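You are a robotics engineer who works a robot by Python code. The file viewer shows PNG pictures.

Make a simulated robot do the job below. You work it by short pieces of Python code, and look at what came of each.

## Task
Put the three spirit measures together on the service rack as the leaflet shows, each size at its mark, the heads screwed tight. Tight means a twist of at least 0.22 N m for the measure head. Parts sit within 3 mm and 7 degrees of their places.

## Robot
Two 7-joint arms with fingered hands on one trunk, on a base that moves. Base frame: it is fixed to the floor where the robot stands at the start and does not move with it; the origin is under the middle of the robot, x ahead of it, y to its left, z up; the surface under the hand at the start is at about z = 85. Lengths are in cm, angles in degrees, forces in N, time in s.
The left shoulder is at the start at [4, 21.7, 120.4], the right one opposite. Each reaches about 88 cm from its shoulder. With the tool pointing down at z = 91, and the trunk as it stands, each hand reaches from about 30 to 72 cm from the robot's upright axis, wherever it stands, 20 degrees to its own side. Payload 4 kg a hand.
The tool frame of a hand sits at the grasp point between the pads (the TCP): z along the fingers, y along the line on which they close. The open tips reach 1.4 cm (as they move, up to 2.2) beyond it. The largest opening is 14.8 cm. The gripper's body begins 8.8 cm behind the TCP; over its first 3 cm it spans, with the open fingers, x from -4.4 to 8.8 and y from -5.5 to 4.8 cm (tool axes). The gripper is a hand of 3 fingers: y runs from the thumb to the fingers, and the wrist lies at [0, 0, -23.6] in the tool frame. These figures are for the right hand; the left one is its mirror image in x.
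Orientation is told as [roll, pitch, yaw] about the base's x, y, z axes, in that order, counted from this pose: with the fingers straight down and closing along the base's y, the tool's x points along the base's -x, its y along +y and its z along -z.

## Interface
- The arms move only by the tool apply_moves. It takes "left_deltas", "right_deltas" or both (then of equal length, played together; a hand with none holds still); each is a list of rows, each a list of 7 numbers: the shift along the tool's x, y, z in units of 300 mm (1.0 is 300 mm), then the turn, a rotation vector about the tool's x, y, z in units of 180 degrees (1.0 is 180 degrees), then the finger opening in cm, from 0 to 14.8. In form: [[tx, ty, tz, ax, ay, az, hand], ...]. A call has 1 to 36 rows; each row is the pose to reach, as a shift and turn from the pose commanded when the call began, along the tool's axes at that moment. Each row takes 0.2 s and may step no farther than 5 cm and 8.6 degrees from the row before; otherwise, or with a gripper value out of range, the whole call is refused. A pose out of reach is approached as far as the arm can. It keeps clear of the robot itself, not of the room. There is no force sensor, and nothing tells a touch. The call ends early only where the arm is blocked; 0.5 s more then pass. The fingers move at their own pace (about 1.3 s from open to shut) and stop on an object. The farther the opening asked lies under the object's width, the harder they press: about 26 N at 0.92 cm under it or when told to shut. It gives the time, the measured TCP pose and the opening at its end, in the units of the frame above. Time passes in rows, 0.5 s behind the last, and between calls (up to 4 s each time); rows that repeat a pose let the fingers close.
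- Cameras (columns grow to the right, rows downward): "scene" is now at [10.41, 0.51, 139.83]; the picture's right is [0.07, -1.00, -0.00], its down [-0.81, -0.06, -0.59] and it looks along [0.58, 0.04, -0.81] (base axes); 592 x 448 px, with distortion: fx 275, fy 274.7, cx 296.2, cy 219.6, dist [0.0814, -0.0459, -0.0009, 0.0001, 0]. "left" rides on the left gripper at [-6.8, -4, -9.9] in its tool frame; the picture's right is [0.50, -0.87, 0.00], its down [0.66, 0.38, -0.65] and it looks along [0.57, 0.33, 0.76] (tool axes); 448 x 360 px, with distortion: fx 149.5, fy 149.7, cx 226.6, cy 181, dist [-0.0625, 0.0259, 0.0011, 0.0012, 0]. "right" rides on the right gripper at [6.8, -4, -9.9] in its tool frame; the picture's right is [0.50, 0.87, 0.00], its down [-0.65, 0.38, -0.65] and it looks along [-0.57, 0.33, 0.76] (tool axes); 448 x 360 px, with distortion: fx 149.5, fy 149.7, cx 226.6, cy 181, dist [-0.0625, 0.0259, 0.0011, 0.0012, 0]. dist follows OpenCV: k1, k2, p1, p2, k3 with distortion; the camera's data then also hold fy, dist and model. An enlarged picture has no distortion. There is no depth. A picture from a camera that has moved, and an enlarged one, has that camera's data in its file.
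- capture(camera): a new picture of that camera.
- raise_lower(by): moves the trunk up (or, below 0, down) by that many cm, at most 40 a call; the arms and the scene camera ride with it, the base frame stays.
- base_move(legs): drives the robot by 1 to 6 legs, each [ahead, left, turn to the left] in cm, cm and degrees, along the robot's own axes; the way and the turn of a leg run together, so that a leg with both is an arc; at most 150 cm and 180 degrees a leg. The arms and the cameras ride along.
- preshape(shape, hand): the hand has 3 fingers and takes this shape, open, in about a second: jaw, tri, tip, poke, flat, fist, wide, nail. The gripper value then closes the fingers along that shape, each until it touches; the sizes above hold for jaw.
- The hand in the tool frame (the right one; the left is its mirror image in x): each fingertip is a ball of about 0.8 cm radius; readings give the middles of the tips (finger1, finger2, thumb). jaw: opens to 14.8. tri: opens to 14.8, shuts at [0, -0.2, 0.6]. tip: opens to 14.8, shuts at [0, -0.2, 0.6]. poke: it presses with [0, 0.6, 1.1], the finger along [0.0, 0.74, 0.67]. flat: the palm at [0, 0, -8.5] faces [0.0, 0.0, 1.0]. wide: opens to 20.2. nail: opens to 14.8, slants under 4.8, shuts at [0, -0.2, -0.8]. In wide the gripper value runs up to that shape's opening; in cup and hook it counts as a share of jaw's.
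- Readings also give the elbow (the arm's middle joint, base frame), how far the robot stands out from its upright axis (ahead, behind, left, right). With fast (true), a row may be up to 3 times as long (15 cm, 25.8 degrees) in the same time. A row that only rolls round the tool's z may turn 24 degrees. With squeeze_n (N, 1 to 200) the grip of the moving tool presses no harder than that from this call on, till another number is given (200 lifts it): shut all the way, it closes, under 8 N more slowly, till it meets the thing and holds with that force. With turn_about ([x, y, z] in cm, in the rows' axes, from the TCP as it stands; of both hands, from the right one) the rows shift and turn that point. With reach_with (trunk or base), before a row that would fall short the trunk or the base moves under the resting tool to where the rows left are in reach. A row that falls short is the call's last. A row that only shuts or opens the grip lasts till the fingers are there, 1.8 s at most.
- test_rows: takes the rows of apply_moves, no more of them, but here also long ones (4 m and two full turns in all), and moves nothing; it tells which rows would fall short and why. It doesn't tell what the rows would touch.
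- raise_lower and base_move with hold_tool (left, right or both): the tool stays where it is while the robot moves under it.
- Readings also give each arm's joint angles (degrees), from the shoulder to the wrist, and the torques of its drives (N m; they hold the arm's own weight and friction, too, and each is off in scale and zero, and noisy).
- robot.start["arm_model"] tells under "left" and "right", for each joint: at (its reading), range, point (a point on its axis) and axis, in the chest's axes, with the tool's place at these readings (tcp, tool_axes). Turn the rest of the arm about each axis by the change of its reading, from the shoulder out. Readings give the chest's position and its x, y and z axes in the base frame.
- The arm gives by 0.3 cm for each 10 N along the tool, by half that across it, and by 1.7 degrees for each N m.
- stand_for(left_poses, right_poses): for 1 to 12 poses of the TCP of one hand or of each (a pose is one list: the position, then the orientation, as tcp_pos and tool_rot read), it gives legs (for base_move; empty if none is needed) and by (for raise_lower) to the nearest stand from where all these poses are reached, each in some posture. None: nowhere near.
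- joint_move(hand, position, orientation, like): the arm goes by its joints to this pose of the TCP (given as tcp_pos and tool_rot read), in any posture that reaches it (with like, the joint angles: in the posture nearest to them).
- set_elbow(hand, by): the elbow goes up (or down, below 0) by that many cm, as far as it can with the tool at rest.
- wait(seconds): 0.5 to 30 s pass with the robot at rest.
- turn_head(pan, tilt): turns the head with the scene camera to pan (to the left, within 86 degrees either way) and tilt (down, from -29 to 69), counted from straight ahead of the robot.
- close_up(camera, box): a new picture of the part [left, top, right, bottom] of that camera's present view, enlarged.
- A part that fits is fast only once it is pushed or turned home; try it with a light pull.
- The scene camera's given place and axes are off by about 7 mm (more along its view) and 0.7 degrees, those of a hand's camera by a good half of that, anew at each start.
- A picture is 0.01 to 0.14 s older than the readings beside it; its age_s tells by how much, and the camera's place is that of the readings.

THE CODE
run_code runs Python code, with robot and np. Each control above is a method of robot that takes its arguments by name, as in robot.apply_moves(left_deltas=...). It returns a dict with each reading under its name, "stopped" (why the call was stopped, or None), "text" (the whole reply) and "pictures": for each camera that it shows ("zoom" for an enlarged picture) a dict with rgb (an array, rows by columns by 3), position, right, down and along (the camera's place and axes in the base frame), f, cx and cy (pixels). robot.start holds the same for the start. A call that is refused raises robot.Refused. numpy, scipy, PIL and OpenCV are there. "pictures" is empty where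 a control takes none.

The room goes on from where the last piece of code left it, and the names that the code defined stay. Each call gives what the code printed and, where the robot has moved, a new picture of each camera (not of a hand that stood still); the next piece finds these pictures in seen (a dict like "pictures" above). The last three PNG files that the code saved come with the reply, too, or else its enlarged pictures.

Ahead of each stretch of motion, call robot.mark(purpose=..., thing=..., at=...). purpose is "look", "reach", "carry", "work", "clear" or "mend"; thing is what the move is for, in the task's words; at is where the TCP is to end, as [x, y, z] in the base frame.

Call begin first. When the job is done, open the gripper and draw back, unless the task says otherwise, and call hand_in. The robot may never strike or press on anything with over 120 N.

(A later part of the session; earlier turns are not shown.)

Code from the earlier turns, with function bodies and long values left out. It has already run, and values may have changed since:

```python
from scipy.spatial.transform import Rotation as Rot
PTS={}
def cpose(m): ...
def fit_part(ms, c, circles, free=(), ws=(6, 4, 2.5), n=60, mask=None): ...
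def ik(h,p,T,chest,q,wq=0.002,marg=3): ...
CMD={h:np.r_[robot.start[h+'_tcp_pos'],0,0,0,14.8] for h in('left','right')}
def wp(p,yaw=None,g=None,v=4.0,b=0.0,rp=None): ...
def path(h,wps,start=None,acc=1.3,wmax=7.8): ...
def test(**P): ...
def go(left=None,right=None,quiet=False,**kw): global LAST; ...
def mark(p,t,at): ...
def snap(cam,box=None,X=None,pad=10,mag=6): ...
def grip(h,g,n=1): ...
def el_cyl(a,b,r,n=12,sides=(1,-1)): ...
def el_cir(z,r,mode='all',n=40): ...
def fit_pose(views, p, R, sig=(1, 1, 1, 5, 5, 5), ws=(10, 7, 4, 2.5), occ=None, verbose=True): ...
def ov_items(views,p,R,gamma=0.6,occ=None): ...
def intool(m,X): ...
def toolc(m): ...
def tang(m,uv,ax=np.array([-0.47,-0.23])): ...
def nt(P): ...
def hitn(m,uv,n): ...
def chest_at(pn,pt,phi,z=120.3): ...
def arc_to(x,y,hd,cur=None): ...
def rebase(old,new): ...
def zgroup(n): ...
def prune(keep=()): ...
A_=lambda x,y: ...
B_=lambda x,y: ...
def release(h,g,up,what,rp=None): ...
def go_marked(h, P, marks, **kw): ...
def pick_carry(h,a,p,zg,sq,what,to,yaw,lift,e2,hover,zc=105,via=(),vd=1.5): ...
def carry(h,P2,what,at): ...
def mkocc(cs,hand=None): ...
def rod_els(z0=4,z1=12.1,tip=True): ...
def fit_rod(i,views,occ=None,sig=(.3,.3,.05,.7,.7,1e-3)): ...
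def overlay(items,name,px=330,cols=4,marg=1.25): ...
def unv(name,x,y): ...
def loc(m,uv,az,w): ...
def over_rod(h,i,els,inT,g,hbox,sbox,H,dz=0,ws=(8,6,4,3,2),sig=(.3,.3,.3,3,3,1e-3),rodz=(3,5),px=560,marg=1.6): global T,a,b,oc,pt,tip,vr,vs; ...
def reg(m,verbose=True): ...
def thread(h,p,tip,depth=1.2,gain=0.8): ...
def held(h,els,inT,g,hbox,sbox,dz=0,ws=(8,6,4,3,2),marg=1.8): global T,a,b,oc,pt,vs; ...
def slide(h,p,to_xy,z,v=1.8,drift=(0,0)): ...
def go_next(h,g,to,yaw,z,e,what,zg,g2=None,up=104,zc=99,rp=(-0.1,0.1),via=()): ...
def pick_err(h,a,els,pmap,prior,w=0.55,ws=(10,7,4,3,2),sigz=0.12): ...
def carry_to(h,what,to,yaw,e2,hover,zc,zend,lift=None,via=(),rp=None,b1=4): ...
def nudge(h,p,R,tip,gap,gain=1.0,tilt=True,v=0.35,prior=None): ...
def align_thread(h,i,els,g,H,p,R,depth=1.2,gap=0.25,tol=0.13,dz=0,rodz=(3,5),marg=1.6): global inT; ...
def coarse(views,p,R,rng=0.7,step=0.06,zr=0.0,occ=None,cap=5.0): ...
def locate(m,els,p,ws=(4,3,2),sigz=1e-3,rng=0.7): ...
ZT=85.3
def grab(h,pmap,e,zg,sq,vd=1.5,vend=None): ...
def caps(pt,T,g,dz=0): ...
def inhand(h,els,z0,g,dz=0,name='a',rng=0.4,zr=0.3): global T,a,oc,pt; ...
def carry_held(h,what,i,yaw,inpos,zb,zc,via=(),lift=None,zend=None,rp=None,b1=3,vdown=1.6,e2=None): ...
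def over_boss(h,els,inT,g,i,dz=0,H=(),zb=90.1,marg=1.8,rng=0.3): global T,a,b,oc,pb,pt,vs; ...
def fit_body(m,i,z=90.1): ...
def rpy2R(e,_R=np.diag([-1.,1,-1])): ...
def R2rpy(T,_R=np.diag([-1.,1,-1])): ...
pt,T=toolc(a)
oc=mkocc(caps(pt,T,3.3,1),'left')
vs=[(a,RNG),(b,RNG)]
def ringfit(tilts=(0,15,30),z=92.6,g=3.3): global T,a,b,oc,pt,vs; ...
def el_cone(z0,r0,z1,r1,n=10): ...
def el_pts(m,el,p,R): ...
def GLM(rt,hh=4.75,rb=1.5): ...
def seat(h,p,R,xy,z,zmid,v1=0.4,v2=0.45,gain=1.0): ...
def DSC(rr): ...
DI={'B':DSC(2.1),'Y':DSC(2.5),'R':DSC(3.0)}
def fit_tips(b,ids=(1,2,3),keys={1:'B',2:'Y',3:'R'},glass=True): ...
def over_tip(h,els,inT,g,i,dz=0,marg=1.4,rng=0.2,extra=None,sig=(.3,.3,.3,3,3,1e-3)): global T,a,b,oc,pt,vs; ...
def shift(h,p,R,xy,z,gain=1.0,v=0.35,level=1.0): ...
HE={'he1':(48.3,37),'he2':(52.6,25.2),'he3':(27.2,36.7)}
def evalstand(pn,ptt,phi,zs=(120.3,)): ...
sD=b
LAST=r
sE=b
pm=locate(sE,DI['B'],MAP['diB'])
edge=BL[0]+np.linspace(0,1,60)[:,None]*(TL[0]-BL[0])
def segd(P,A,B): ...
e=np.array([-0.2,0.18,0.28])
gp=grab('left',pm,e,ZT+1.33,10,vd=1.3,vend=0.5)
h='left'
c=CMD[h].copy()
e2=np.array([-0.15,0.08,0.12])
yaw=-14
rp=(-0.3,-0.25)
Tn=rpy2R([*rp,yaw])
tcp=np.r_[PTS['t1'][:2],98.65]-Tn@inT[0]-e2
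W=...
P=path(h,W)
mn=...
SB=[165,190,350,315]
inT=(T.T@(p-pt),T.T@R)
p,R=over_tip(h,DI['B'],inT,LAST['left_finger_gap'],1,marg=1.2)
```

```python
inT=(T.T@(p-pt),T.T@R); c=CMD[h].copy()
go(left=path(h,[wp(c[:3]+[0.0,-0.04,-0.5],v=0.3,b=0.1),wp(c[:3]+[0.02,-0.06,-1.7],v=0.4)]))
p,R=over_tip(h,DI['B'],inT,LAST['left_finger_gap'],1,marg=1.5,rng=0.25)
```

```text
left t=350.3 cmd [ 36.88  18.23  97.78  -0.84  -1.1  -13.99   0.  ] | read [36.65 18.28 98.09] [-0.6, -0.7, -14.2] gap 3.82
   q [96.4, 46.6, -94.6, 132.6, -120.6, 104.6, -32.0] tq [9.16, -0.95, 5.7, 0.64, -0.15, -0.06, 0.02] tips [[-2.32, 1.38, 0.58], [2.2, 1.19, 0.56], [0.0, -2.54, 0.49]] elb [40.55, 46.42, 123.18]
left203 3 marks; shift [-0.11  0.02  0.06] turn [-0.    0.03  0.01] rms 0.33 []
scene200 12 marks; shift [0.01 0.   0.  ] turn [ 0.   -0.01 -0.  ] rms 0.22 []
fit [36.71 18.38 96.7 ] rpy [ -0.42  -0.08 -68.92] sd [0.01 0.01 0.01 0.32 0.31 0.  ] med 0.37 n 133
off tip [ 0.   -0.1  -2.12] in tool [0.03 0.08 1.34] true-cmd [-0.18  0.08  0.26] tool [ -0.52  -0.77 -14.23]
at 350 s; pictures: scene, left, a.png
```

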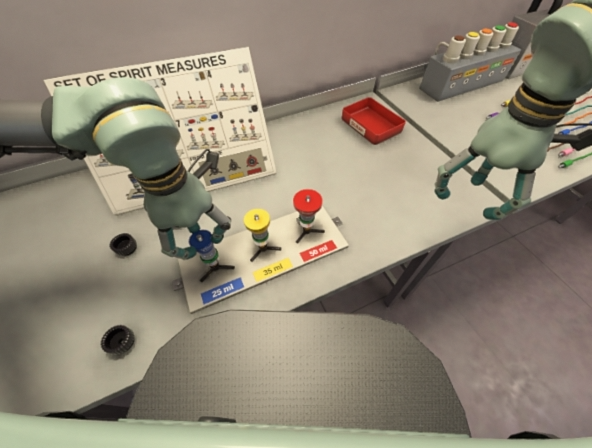

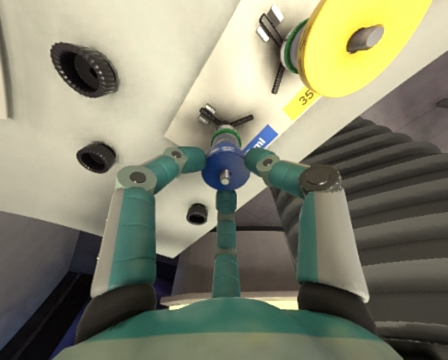

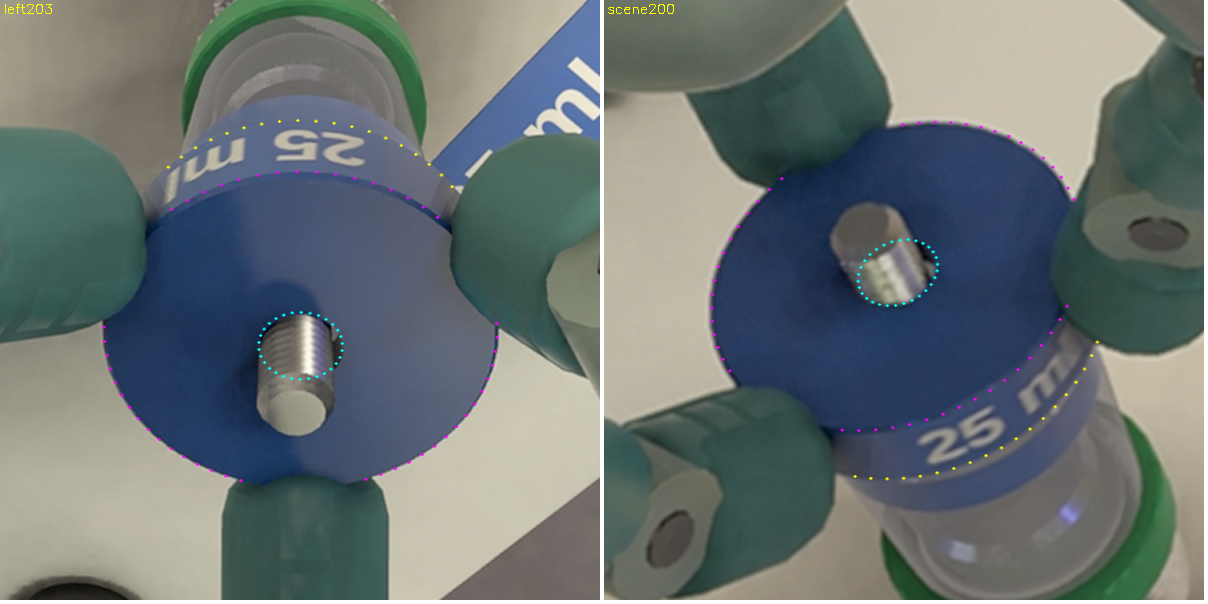

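```python
ah=snap('left',[40,30,130,180]); ah['vid']
it=[]; HM={}
for k in ('he2','he1','he3'):
    ms=[sE,sD]+([ah] if k!='he3' else [])
    if k=='he3': ms=[sE]
    els=[el_cir(3.0,2.3)]
    p0=coarse([(m,els) for m in ms],np.r_[HE[k],ZT],np.eye(3),0.7)
    cc,cs2,q=fit_part(ms,p0,[[2.3,ZT+3.0,'all'],[1.8,ZT+3.0,'all'],[2.3,ZT+0.9,'near'],[1.9,ZT+0.02,'near']],free=[(0,0),(0,1),(1,0),(1,1),(2,1),(3,0)] if k!='he3' else [],ws=(6,4,2.5)); print(k,cc,[(round(float(u[0]),2),round(float(u[1]-ZT),2)) for u in cs2],q)
    HM[k]=np.r_[cc,ZT]
    it+=ov_items([(m,[el_cir(u[1]-ZT,u[0],u[2]) for u in cs2]) for m in ms],np.r_[cc,ZT],np.eye(3),0.45)
overlay(it,'a',px=450,cols=3,marg=1.25)
```

```text
he2 [52.52 25.2 ] [(2.31, 3.03), (1.71, 2.99), (2.3, 1.11), (1.85, 0.02)] (0.36, 431)
he1 [48.04 36.82] [(2.29, 3.08), (1.72, 3.05), (2.3, 1.17), (1.82, 0.02)] (0.47, 402)
he3 [27.16 36.59] [(2.3, 3.0), (1.8, 3.0), (2.3, 0.9), (1.9, 0.02)] (0.58, 121)
at 350 s; pictures: a.png
```

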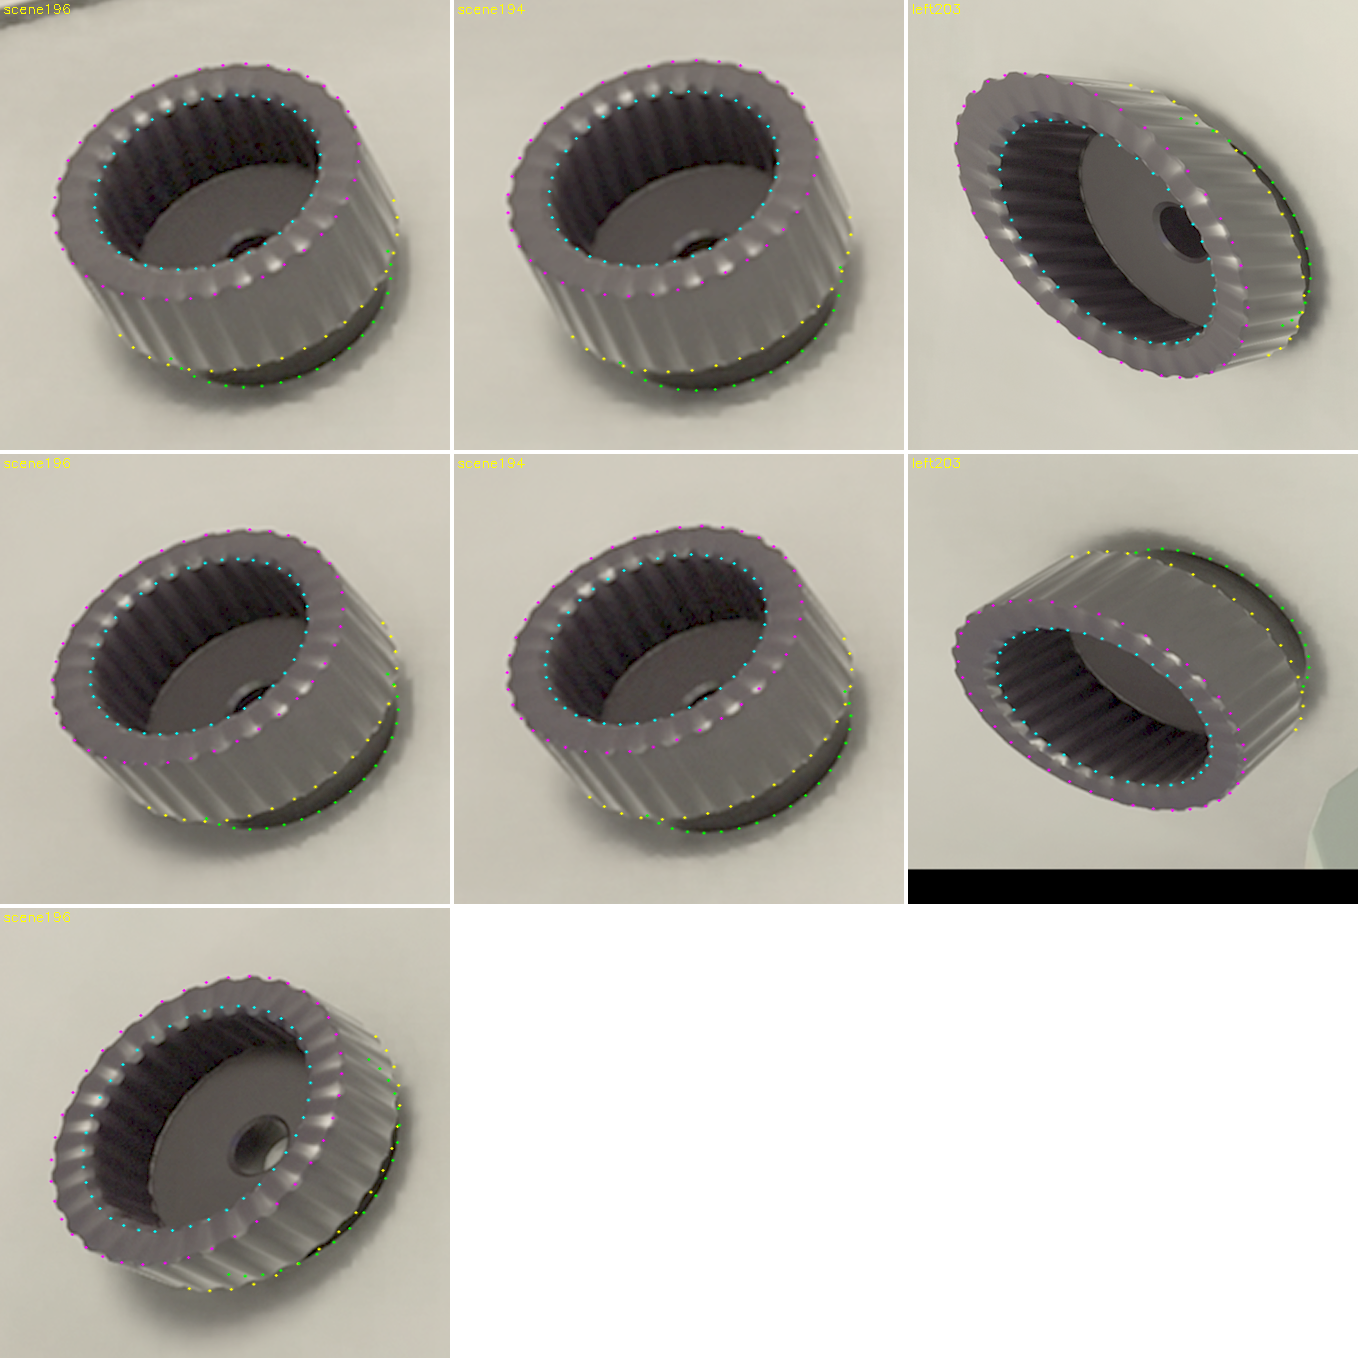

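```python
HD=[el_cir(3.03,2.3,'all',70),el_cir(3.0,1.71,'all',60),el_cir(1.12,2.3,'near',70),el_cir(0.02,1.84,'near',50)]
for k,ms in (('he2',[sE,sD]),('he1',[sE,sD]),('he3',[sE])):
    HM[k]=fit_pose([(m,HD) for m in ms],HM[k],np.eye(3),sig=(1,1,1e-3,1e-3,1e-3,1e-3),ws=(4,3,2))[0]
h='left'; pm=HM['he2']; e=np.array([-0.17,0.12,0.2]); c=CMD[h].copy(); G=grip(h,5.6)
P=np.vstack([G,path(h,[wp([c[0],c[1],102.4],v=2.5,b=1.5),wp(np.r_[pm[:2]-[2,1],101]-e,yaw=50,g=6.0,rp=(-0.4,0.0),b=4),wp(np.r_[pm[:2],94]-e,yaw=62,v=2.2,b=1),wp(np.r_[pm[:2],91.5]-e,v=1.8)],start=G[-1])])
tx=test(left=P); print(tx,len(P)); assert 'every row' in tx
mark('reach','black measure head',[pm[0],pm[1],ZT+2.65]); go(left=P)
a=snap('left',[170,100,280,210]); ph,e=pick_err(h,a,HD,pm,e)
b=snap('scene',SB); reg(b)
pd_,Rd_=fit_pose([(b,DI['B'])],np.r_[PTS['t1'][:2],96.65],np.eye(3),sig=(.06,.06,.3,3,3,1e-3),ws=(6,4,3,2))
TIPE=[el_cir(12.4,.3,'all',24),el_cyl([0,0,11.6],[0,0,12.2],.395,8)]
fit_tips(b,(2,3),glass=False)
overlay(ov_items([(a,HD)],ph,np.eye(3),0.6),'b',px=500,cols=1,marg=1.8)
```

```text
fit [52.51 25.19 85.3 ] rpy [-0.  0.  0.] sd [0.01 0.01 0.   0.   0.   0.  ] med 0.25 n 309
fit [48.05 36.83 85.3 ] rpy [-0.  0.  0.] sd [0.01 0.01 0.   0.   0.   0.  ] med 0.25 n 309
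fit [27.12 36.53 85.3 ] rpy [ 0. -0.  0.] sd [0.01 0.01 0.   0.   0.   0.  ] med 0.44 n 130
every row is in reach
left fingertips at the last pose, as now bent (base frame): [[52.3, 27.8, 90.9], [50.3, 23.8, 90.9], [54.7, 23.9, 91.0]] 17
left t=355.2 cmd [52.68 25.07 91.3  -0.4   0.   62.    6.  ] | read [52.35 25.32 91.53] [0.1, -0.1, 61.7] gap 5.94
   q [84.8, 52.6, -91.5, 100.8, -126.3, 102.6, 7.5] tq [10.38, 0.06, 6.85, 0.71, -0.03, -0.05, -0.05] tips [[-3.31, 1.85, 0.67], [3.3, 1.93, 0.61], [-0.03, -3.78, 0.58]] elb [38.73, 49.78, 118.1]
fit [52.46 25.05 85.27] rpy [-0. -0.  0.] sd [0.01 0.01 0.03 0.   0.   0.  ] med 0.43 n 86
apparent-map [-0.04 -0.15 -0.03] measured err [-0.13  0.34  0.18] used [-0.15  0.24  0.19]
scene207 12 marks; shift [ 0.01 -0.    0.  ] turn [-0.   -0.01 -0.  ] rms 0.15 []
fit [36.72 18.41 96.64] rpy [ 0.25 -0.28 -0.  ] sd [0.05 0.02 0.07 0.66 0.5  0.  ] med 0.24 n 109
S2 tip [38.13  7.64] was [38.13  7.6 ]
S3 tip [39.61 -3.27] was [39.61 -3.28]
at 355 s; pictures: scene, left, a.png, b.png
```

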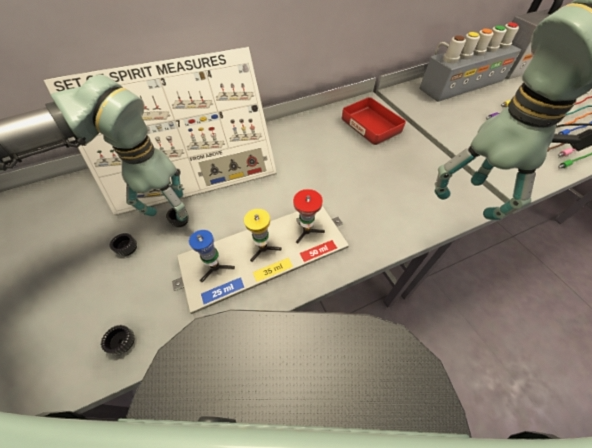

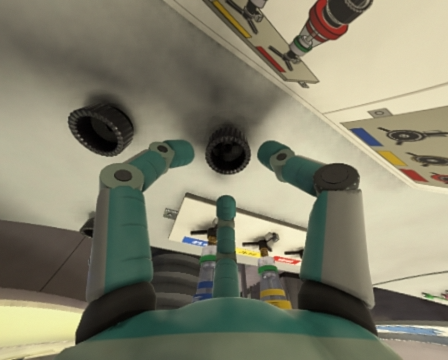

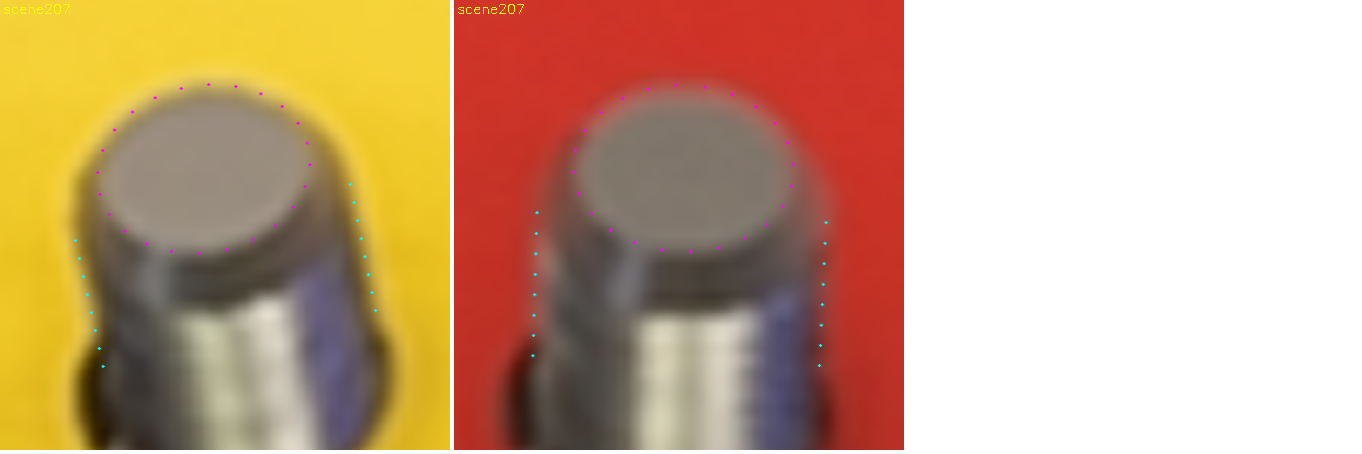

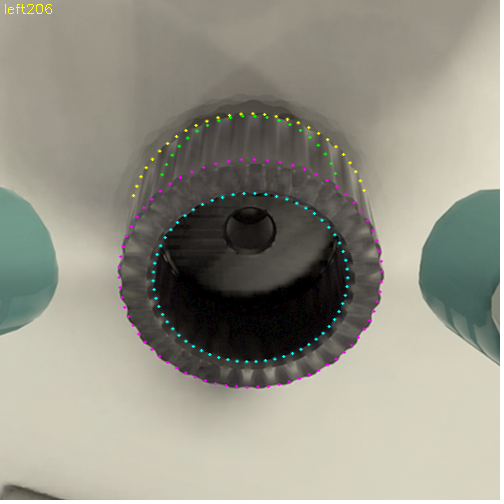

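```python
HDh=HD[:3]
e=np.array([-0.2,0.2,0.2]); gp=grab('left',pm,e,ZT+2.65,8,vd=1.3)
p,R=inhand('left',HDh,2.65,gp)
ch=(np.array(LAST['chest position']),np.array(LAST['chest axes']).T)
for i,yw in ((3,68),(2,86),(1,106)):
    q,er=ik('left',np.r_[PTS[f't{i}'][:2],101.4],rpy2R([0,0,yw]),ch,LAST['left_joint angles']); print(i,q.round(),er)
```

```text
left t=357.9 cmd [52.71 24.99 87.75 -0.4   0.   62.    0.  ] | read [52.55 25.19 87.83] [0.1, -0.1, 61.7] gap 4.33
   q [80.4, 51.7, -91.7, 99.0, -127.6, 98.4, 9.0] tq [10.46, 0.98, 6.94, 0.93, -0.04, 0.0, -0.03] tips [[-2.42, 1.28, 0.46], [2.52, 1.51, 0.55], [0.03, -2.84, 0.51]] elb [38.59, 49.43, 116.02]
fit [52.44 24.97 85.29] rpy [-0.72  1.26 -0.01] sd [0.02 0.02 0.02 0.31 0.29 0.  ] med 0.3 n 77
in tool [0.24 0.13 2.55]
3 [  93.   12.  -85.   94. -126.  117.   41.] 0.000503012596411277
2 [  90.   28.  -81.  115. -128.  122.   61.] 0.0008337943976728137
1 [  87.   45.  -76.  130. -128.  125.   77.] 0.0011850013745548964
at 358 s; pictures: scene, left, a.png
```

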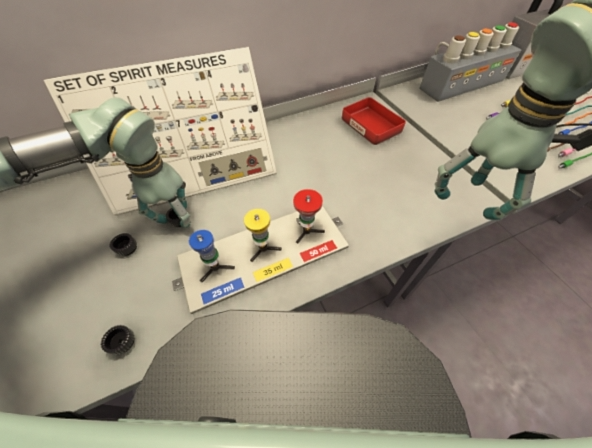

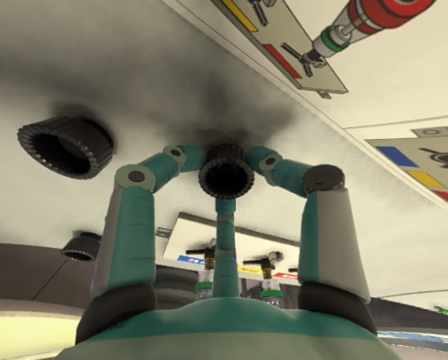

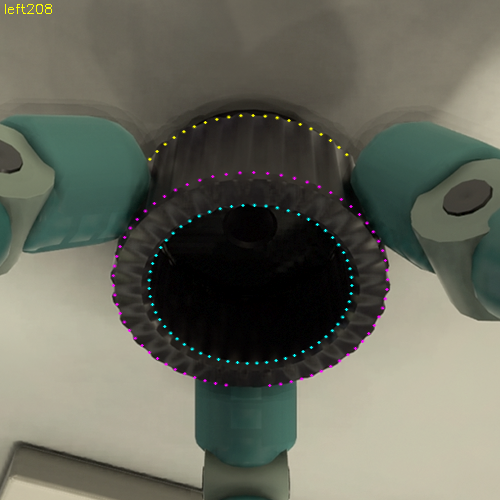

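```python
h='left'; inT=(T.T@(p-pt),T.T); c=CMD[h].copy(); e2=np.array([-0.15,0.05,0.1]); yaw=68; rp=(-0.4,0.1)
Tn=rpy2R([*rp,yaw]); tcp=np.r_[PTS['t3'][:2],99.35]-Tn@inT[0]-e2
W=[wp(c[:3]+[0,0,1.6],v=1.2),wp([c[0]-3,c[1]-5,103.8],v=3,b=7),wp([45,2,104],b=5),wp([tcp[0],tcp[1],103.7],yaw=yaw,rp=rp,b=1.0),wp(tcp,v=1.0)]
P=path(h,W); print(len(P))
carry(h,P,'measure head onto the 50 ml measure',[tcp[0],tcp[1],101.2])
p,R=over_tip(h,HDh,inT,LAST['left_finger_gap'],3,rng=0.3)
```

```text
17
left t=362.4 cmd [ 39.96  -3.14 101.8   -0.4    0.1   68.     0.  ] | read [ 39.74  -3.35 101.78] [0.0, 0.1, 67.8] gap 4.27
   q [93.6, 12.0, -85.2, 94.8, -125.2, 116.7, 41.2] tq [12.63, 0.52, 6.89, 0.63, -0.03, 0.02, -0.03] tips [[-2.39, 1.47, 0.5], [2.47, 1.35, 0.57], [0.03, -2.84, 0.51]] elb [42.39, 24.85, 122.86]
left209 2 marks; shift [-0.03  0.16  0.01] turn [ 0.04  0.   -0.01] rms 0.11 []
scene210 12 marks; shift [0.01 0.   0.  ] turn [ 0.   -0.01  0.  ] rms 0.17 []
fit [39.69 -3.29 99.15] rpy [0.68 0.23 5.92] sd [0.02 0.01 0.01 0.25 0.27 0.  ] med 0.53 n 123
off tip [ 0.08 -0.02  0.33] in tool [0.1  0.05 2.43] true-cmd [-0.18 -0.08 -0.22] tool [ 0.15  0.07 67.76]
at 362 s; pictures: scene, left, a.png
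```

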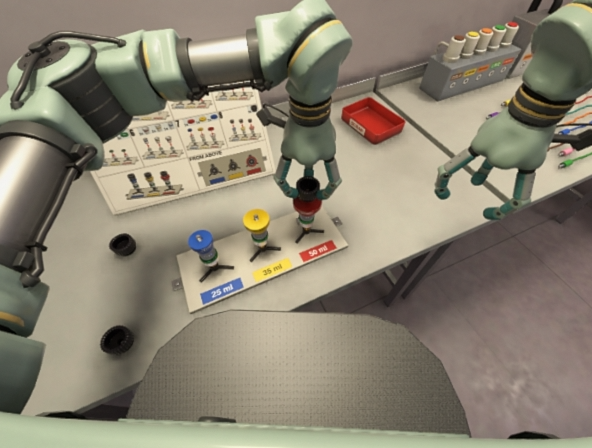

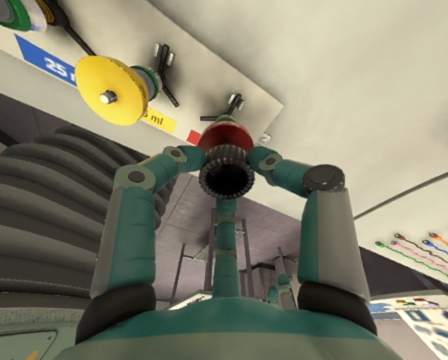

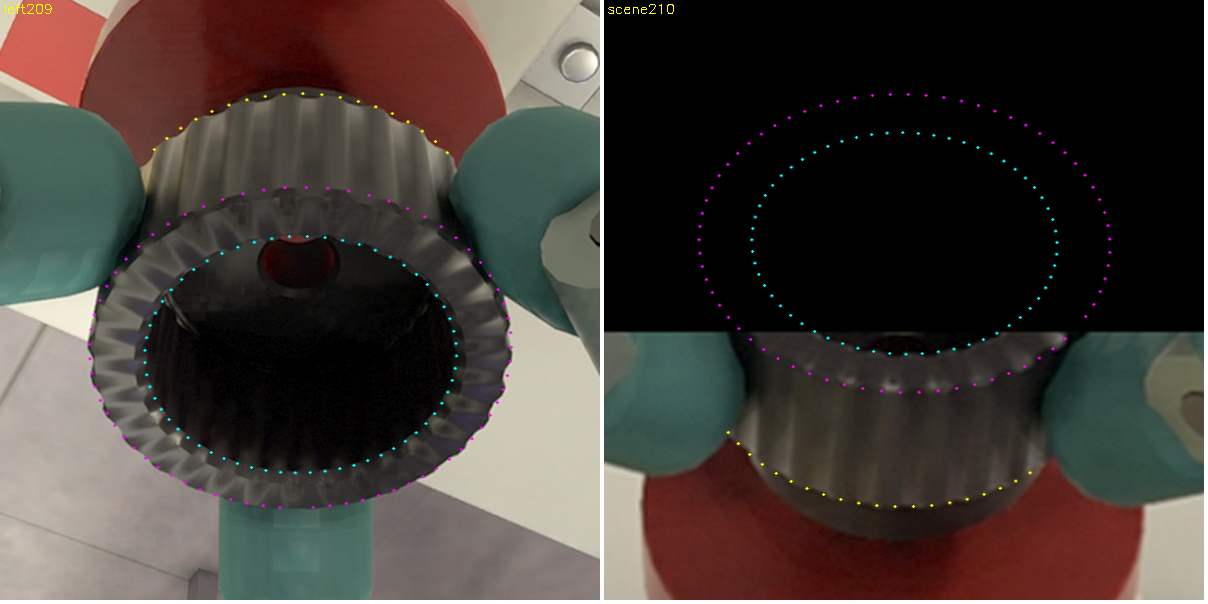

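```python
SB=[165,160,350,315]; HB=[60,30,400,220]
DPOS={1:np.array([36.72,18.41,96.66]),2:np.array([38.13,7.67,96.67]),3:np.array([39.62,-3.25,96.67])}; KEY={1:'B',2:'Y',3:'R'}
def headocc(p,R,base):
    def f(m,P):
        o,_=cpose(m); L=np.linalg.norm(P-o,axis=1); d=(P-o)/L[:,None]; res=base(m,P)
        for z,r in ((0,1.85),(1.1,2.3),(2,2.3),(3,2.3)):
            s=((p+R[:,2]*z-o)@R[:,2])/(d@R[:,2]); res|=(np.linalg.norm(o+d*s[:,None]-(p+R[:,2]*z),axis=1)<r+0.12)&(s<L)
        return res
    return f
def over_head(h,i,p0,R0_=np.eye(3),g=4.3,marg=1.25,rng=0.25,zr=0.3,use_scene=True,sigt=3,name='a'):
    global a,b,pt,T,oc,vs,pdisc
    a=snap(h,HB); b=snap('scene',SB); reg(a); reg(b); pt,T=toolc(a); oc=mkocc(caps(pt,T,g),h)
    vs=[(a,HDh)]+([(b,HD)] if use_scene else [])
    if p0 is None: p0=pt+T@inT[0]
    p=coarse(vs,p0,R0_,rng,zr=zr,occ=oc); p,R=fit_pose(vs,p,R0_,sig=(.3,.3,.3,sigt,sigt,1e-3),ws=(4,3,2),occ=oc)
    oc2=headocc(p,R,oc); de=[DI[KEY[i]][0],DI[KEY[i]][2]]; vd=[(a,de)]+([(b,de)] if use_scene else [])
    pdisc,Rd=fit_pose(vd,DPOS[i],np.eye(3),sig=(.2,.2,.2,1,1,1e-3),ws=(6,4,3,2),occ=oc2)
    print('off tip',p-PTS[f't{i}'],'off disc',p-pdisc-[0,0,1.08],'disc moved',pdisc-DPOS[i],'in tool',T.T@(p-pt),'true-cmd',pt-CMD[h][:3],'tool',R2rpy(T))
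    it=ov_items(vs,p,R,0.6,oc); ib=ov_items(vd,pdisc,Rd,0.6,oc2)
    overlay([(x_[0],x_[1],x_[2]+y_[2],x_[3]) for x_,y_ in zip(it,ib)],name,px=600,cols=2,marg=marg); return p,R
p,R=over_head('left',3,p)
```

```text
left209 3 marks; shift [-0.02  0.16  0.05] turn [ 0.04  0.01 -0.01] rms 0.13 []
scene210 12 marks; shift [ 0.01  0.   -0.  ] turn [ 0.   -0.01  0.  ] rms 0.17 []
fit [39.68 -3.31 99.15] rpy [0.58 0.42 0.  ] sd [0.01 0.01 0.01 0.22 0.19 0.  ] med 0.39 n 229
fit [39.64 -3.26 96.65] rpy [0.1  0.25 0.  ] sd [0.01 0.01 0.02 0.42 0.41 0.  ] med 0.17 n 108
off tip [ 0.07 -0.04  0.33] off disc [ 0.04 -0.05  1.42] disc moved [ 0.02 -0.01 -0.02] in tool [0.13 0.07 2.46] true-cmd [-0.17 -0.08 -0.18] tool [ 0.16  0.07 67.76]
at 362 s; pictures: a.png
```

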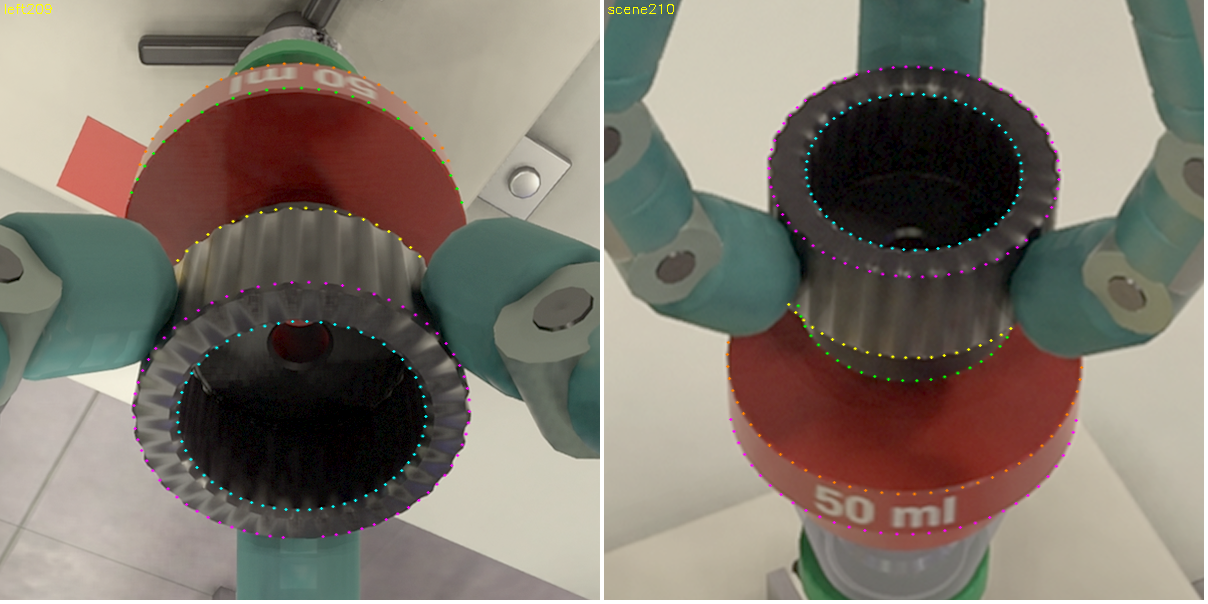

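```python
inT=(T.T@(p-pt),T.T@R); c=CMD[h].copy()
go(left=path(h,[wp(c[:3]+[-0.04,0.0,-0.3],v=0.2,b=0.05),wp(c[:3]+[-0.04,0.0,-0.9],v=0.25)]))
p,R=over_head('left',3,None)
```

```text
left t=364.0 cmd [ 39.92  -3.14 100.9   -0.4    0.1   68.     0.  ] | read [ 39.77  -3.12 100.9 ] [0.0, 0.1, 67.8] gap 4.27
   q [92.7, 12.5, -85.5, 95.6, -125.7, 116.1, 41.7] tq [12.71, 0.29, 7.46, 0.4, -0.02, 0.09, -0.08] tips [[-2.39, 1.47, 0.5], [2.47, 1.35, 0.57], [0.03, -2.84, 0.51]] elb [42.51, 24.75, 122.11]
left213 3 marks; shift [-0.05  0.11 -0.11] turn [ 0.03 -0.    0.01] rms 0.25 []
scene214 12 marks; shift [0.01 0.   0.  ] turn [ 0.01 -0.01  0.  ] rms 0.17 []
fit [39.69 -3.07 98.33] rpy [-0.78  1.01 -0.01] sd [0.01 0.02 0.01 0.29 0.21 0.  ] med 0.32 n 193
fit [39.64 -3.05 96.86] rpy [-0.35  0.81 -0.  ] sd [0.02 0.02 0.03 0.64 0.59 0.  ] med 0.26 n 47
off tip [ 0.08  0.2  -0.49] off disc [ 0.05 -0.02  0.39] disc moved [0.02 0.2  0.19] in tool [0.2  0.1  2.52] true-cmd [-0.06  0.22 -0.05] tool [ 0.16  0.1  67.8 ]
at 364 s; pictures: scene, left, a.png
```

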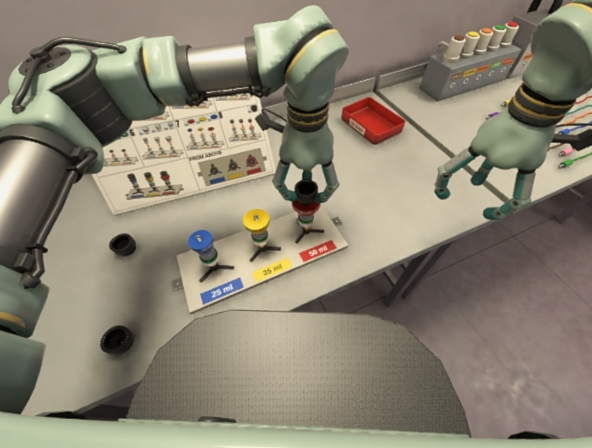

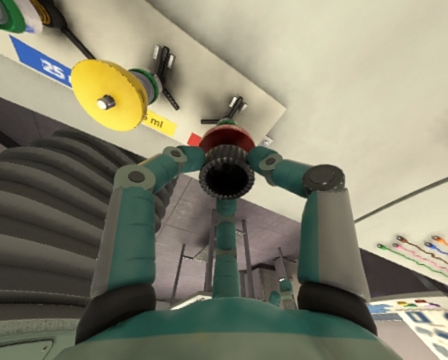

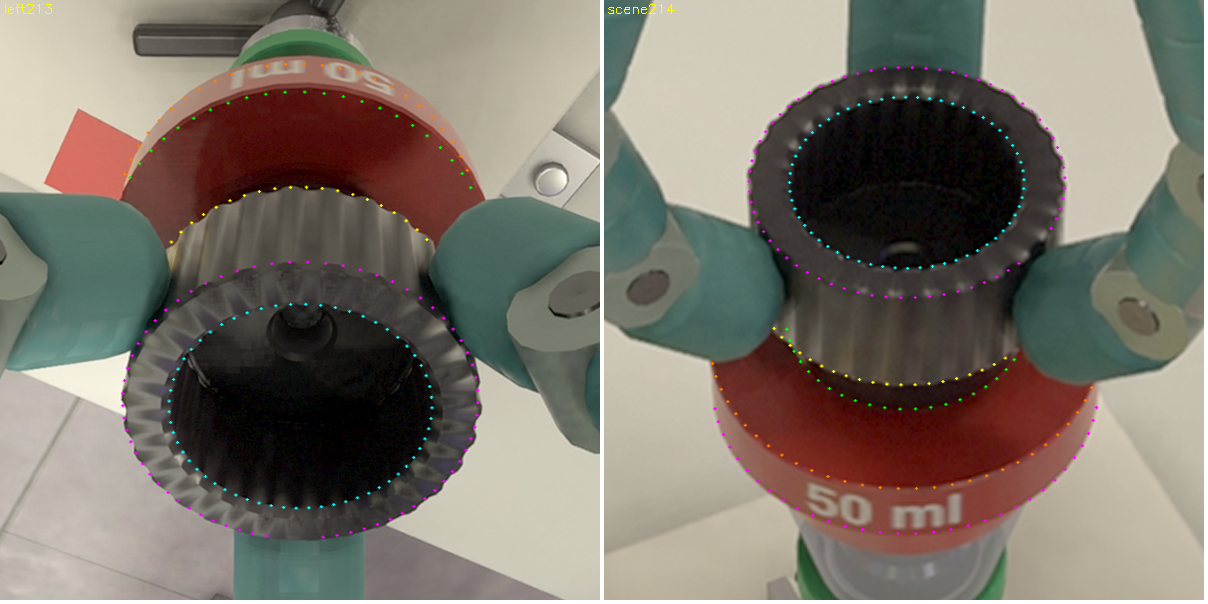

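```python
inT=(T.T@(p-pt),T.T@R); c=CMD[h].copy()
mark('work','screw the 50 ml measure head tight',[39.7,-3.2,100.3])
go(left=path(h,[wp(c[:3]+[-0.02,-0.09,-0.3],v=0.2)]))
p,R=over_head('left',3,None)
```

```text
left t=364.7 cmd [ 39.9   -3.23 100.6   -0.4    0.1   68.     0.  ] | read [ 39.66  -3.22 100.87] [0.0, 0.2, 67.8] gap 4.28
   q [92.6, 12.4, -85.5, 95.4, -125.7, 115.9, 41.7] tq [12.19, -0.13, 5.95, 0.2, -0.23, 0.06, -0.05] tips [[-2.39, 1.47, 0.5], [2.47, 1.35, 0.57], [0.03, -2.84, 0.51]] elb [42.51, 24.99, 122.17]
left215 3 marks; shift [-0.04  0.21  0.02] turn [ 0.04  0.   -0.03] rms 0.09 []
scene216 12 marks; shift [ 0. -0. -0.] turn [ 0.   -0.01 -0.  ] rms 0.18 []
fit [39.65 -3.17 98.3 ] rpy [-0.4   0.62 -0.  ] sd [0.01 0.01 0.01 0.24 0.21 0.  ] med 0.37 n 208
fit [39.66 -3.15 96.75] rpy [-0.32 -0.16  0.  ] sd [0.02 0.01 0.02 0.55 0.64 0.  ] med 0.29 n 65
off tip [ 0.04  0.1  -0.52] off disc [-0.01 -0.01  0.47] disc moved [0.04 0.1  0.08] in tool [0.14 0.08 2.43] true-cmd [-0.12  0.17  0.13] tool [ 0.13  0.09 67.85]
at 365 s; pictures: scene, a.png
```

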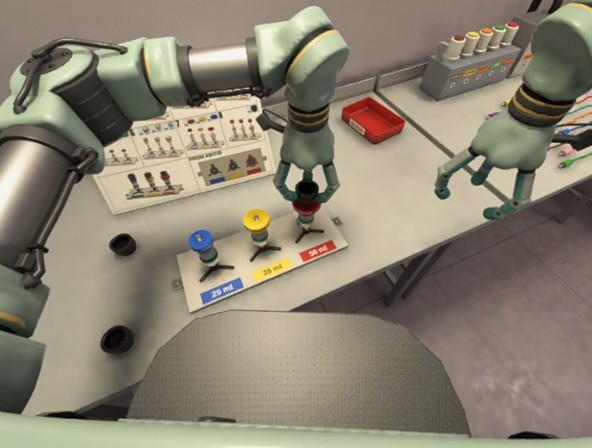

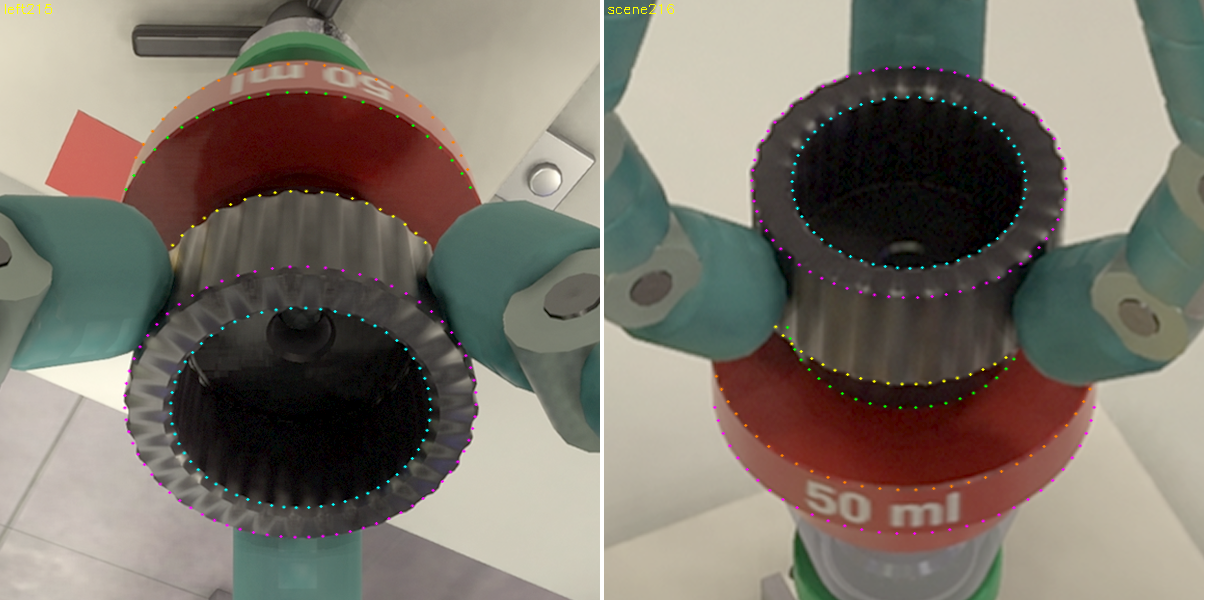

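```python
def spin(h,deg,dz=0,off=(0,0),step=8.3,g=None,start=None,dxy=(0,0),ramp=True):
    c=(CMD[h] if start is None else start).copy(); T0=rpy2R(c[3:6]); o=np.r_[off[:2],0]
    n=int(np.ceil(abs(deg)/step-1e-9)); w=np.ones(n)
    if ramp and step>9: n+=1; w=np.ones(n); w[0]=w[-1]=0.5
    f=np.cumsum(w)/w.sum(); P=[]
    for s in f:
        Tn=T0@Rot.from_rotvec([0,0,np.radians(deg*s)]).as_matrix(); e=R2rpy(Tn); e[2]+=360*np.round((c[5]-deg*s-e[2])/360)
        P.append(np.r_[c[:3]+T0@o-Tn@o+[dxy[0]*s,dxy[1]*s,dz*s],e,c[6] if g is None else g])
    return np.array(P)
inT=(T.T@(p-pt),T.T@R); P=spin('left',190,dz=-0.06,off=(0.15,0.08),dxy=(-0.02,-0.04)); tx=test(left=P); print(tx,len(P)); assert 'every row' in tx
go(left=P)
p,R=over_head('left',3,p,zr=0.35)
```

```text
every row is in reach
left fingertips at the last pose, as now bent (base frame): [[39.3, -6.2, 100.1], [41.9, -2.1, 100.0], [37.0, -2.0, 100.1]] 23
left t=370.0 cmd [  39.61   -3.46  100.54    0.41   -0.03 -122.      0.  ] | read [ 39.4   -3.47 100.77] [0.2, 0.3, -122.0] gap 4.33
   q [104.9, 10.7, -102.8, 95.8, -105.1, 94.6, -139.0] tq [11.68, -0.2, 5.52, 0.4, 0.53, 0.13, -0.08] tips [[-2.39, 1.47, 0.5], [2.48, 1.36, 0.55], [0.03, -2.84, 0.51]] elb [41.35, 24.14, 129.03]
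left217 12 marks; shift [-0.25  0.19 -0.07] turn [-0.05  0.04  0.11] rms 0.32 []
scene218 12 marks; shift [0.01 0.   0.  ] turn [ 0.   -0.01 -0.  ] rms 0.17 []
fit [39.34 -3.25 98.25] rpy [1.   0.42 0.  ] sd [0.02 0.02 0.02 0.31 0.34 0.  ] med 0.55 n 107
fit [39.42 -3.26 96.68] rpy [0.2  0.06 0.  ] sd [0.02 0.01 0.04 0.42 0.59 0.  ] med 0.24 n 89
off tip [-0.27  0.03 -0.57] off disc [-0.08  0.02  0.5 ] disc moved [-0.2  -0.01  0.01] in tool [0.14 0.06 2.42] true-cmd [-0.39  0.13  0.13] tool [   0.08    0.24 -121.93]
at 370 s; pictures: scene, left, a.png
```

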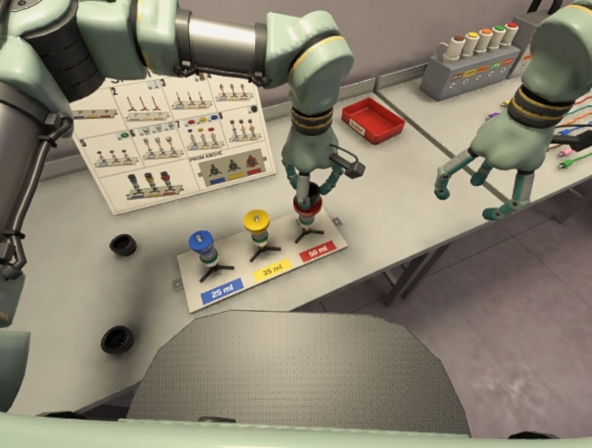

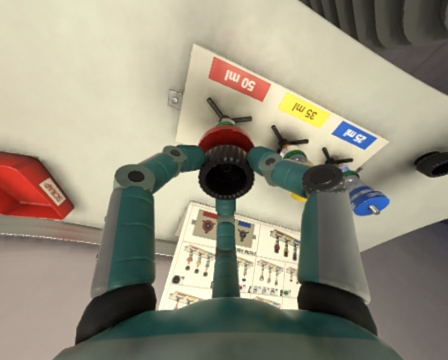

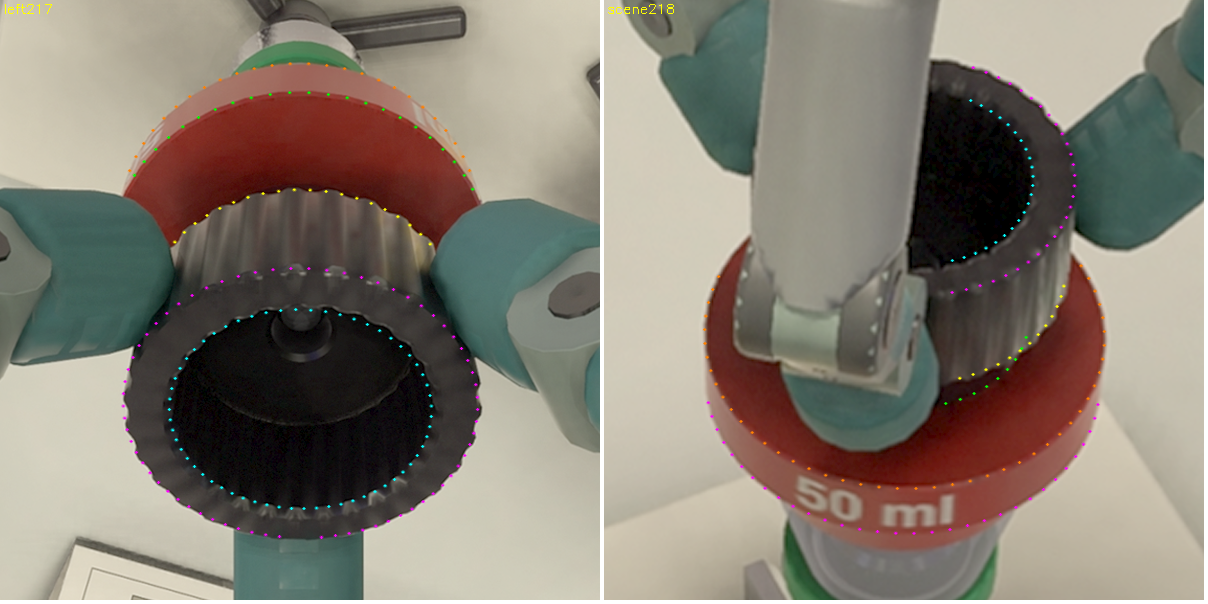

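```python
def rewind(h,to_yaw,xyz,g=5.7):
    c=CMD[h]; G=grip(h,g); A=spin(h,-8,start=G[-1]); A[-1,:3]=xyz
    B=spin(h,-(to_yaw-A[-1,5]),step=23.5,start=A[-1]); return np.vstack([G,A,B])
def tq7(h='left'): return LAST[h+'_joint torques'][6]
h='left'; P=rewind(h,180,[39.88,-3.39,100.7]); tx=test(left=P); print(tx,len(P)); assert 'every row' in tx
go(left=P); print(tq7())
p,R=over_head('left',3,np.array([39.5,-3.25,98.25]),g=5.7,use_scene=True)
```

```text
every row is in reach
left fingertips at the last pose, as now bent (base frame): [[37.3, -4.8, 100.3], [42.2, -4.8, 100.3], [39.7, -0.6, 100.3]] 16
left t=374.7 cmd [ 39.88  -3.39 100.7    0.24   0.33 180.     5.7 ] | read [ 39.63  -3.33 100.85] [-0.3, 0.4, 180.0] gap 5.81
   q [85.1, 10.5, -75.0, 95.3, -142.6, 132.2, 144.3] tq [12.29, 0.02, 6.87, 1.23, 0.01, 0.03, 0.02] tips [[-3.08, 1.82, 0.63], [3.11, 1.85, 0.56], [-0.04, -3.62, 0.46]] elb [42.5, 23.91, 117.87]
0.02
left219 5 marks; shift [-0.25  0.31 -0.11] turn [0.07 0.03 0.05] rms 0.52 []
scene220 12 marks; shift [ 0.01  0.   -0.  ] turn [ 0.   -0.01  0.  ] rms 0.17 []
fit [39.51 -3.25 98.27] rpy [-0.22  0.13 -0.  ] sd [0.02 0.01 0.02 0.26 0.23 0.  ] med 0.41 n 202
fit [39.56 -3.22 96.72] rpy [0.05 0.01 0.  ] sd [0.01 0.01 0.03 0.4  0.39 0.  ] med 0.31 n 100
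off tip [-0.1   0.02 -0.55] off disc [-0.04 -0.03  0.48] disc moved [-0.06  0.03  0.05] in tool [-0.03  0.13  2.56] true-cmd [-0.35  0.26  0.13] tool [  -0.26    0.37 -179.98]
at 375 s; pictures: scene, left, a.png
```

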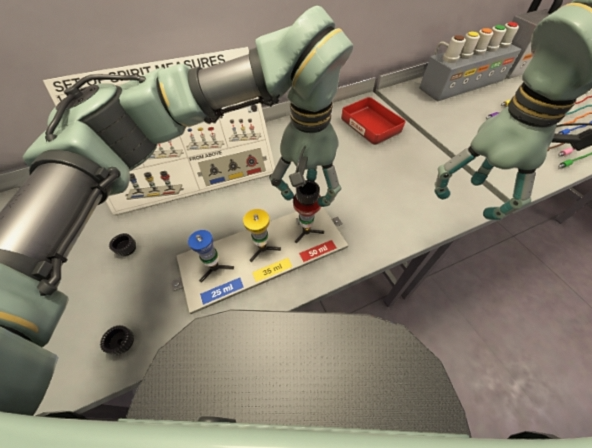

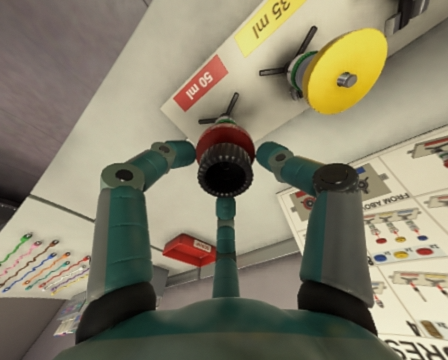

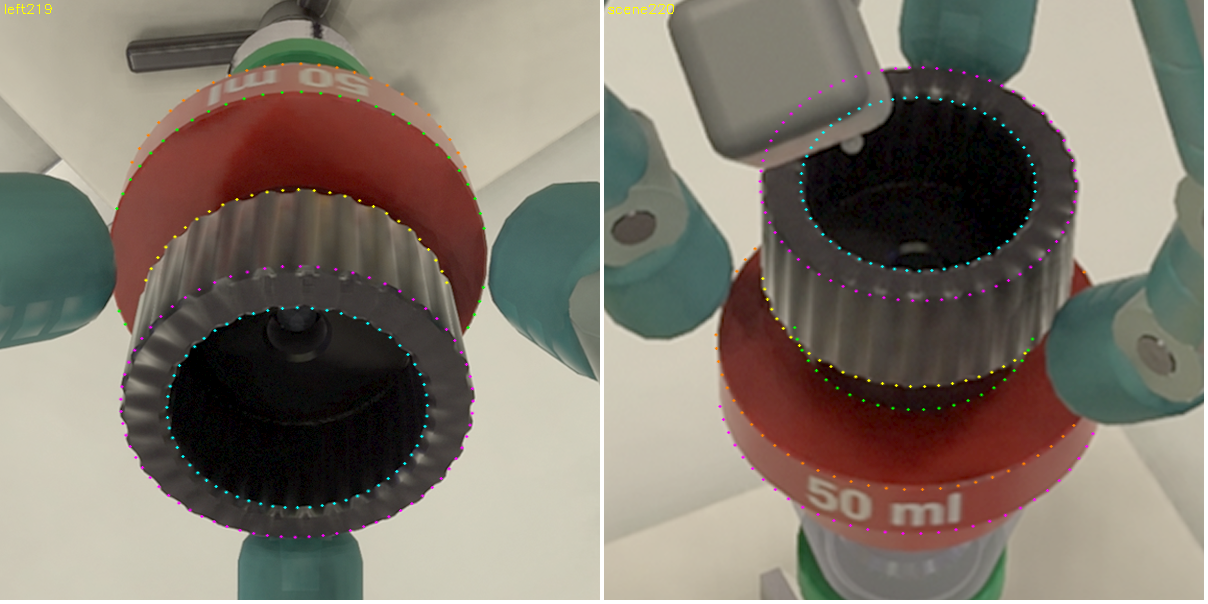

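```python
def stroke(h,deg,dz,sq=3.5,step=16):
    G=grip(h,0); P=np.vstack([G,spin(h,deg,dz=dz,step=step,start=G[-1])]); tx=test(**{h:P}); assert 'every row' in tx,tx
    go(**{h:P},squeeze_n=sq)
stroke('left',320,-0.14)
p,R=over_head('left',3,np.array([39.55,-3.25,98.15]))
```

```text
left t=380.4 cmd [  39.88   -3.39  100.56    0.4     0.1  -140.      0.  ] | read [ 39.75  -3.38 100.76] [0.0, -0.1, -140.0] gap 4.18
   q [107.3, 10.5, -106.2, 95.2, -100.9, 90.6, -157.0] tq [12.5, 0.39, 5.8, -0.64, 0.1, 0.09, -0.08] tips [[-2.5, 1.38, 0.62], [2.37, 1.46, 0.65], [-0.08, -2.9, 0.61]] elb [40.92, 24.08, 130.24]
left221 11 marks; shift [-0.22  0.2   0.04] turn [0.02 0.05 0.09] rms 0.34 []
scene222 12 marks; shift [ 0.01 -0.    0.  ] turn [ 0.   -0.01 -0.  ] rms 0.17 []
fit [39.58 -3.25 98.12] rpy [0.33 0.15 0.  ] sd [0.02 0.01 0.01 0.29 0.21 0.  ] med 0.33 n 181
fit [39.6  -3.24 96.7 ] rpy [ 0.14 -0.04 -0.  ] sd [0.01 0.01 0.03 0.46 0.41 0.  ] med 0.16 n 95
off tip [-0.03  0.02 -0.7 ] off disc [-0.02 -0.01  0.33] disc moved [-0.02  0.01  0.03] in tool [0.   0.03 2.55] true-cmd [-0.32  0.16  0.11] tool [  -0.01    0.04 -139.85]
at 380 s; pictures: scene, left, a.png
```

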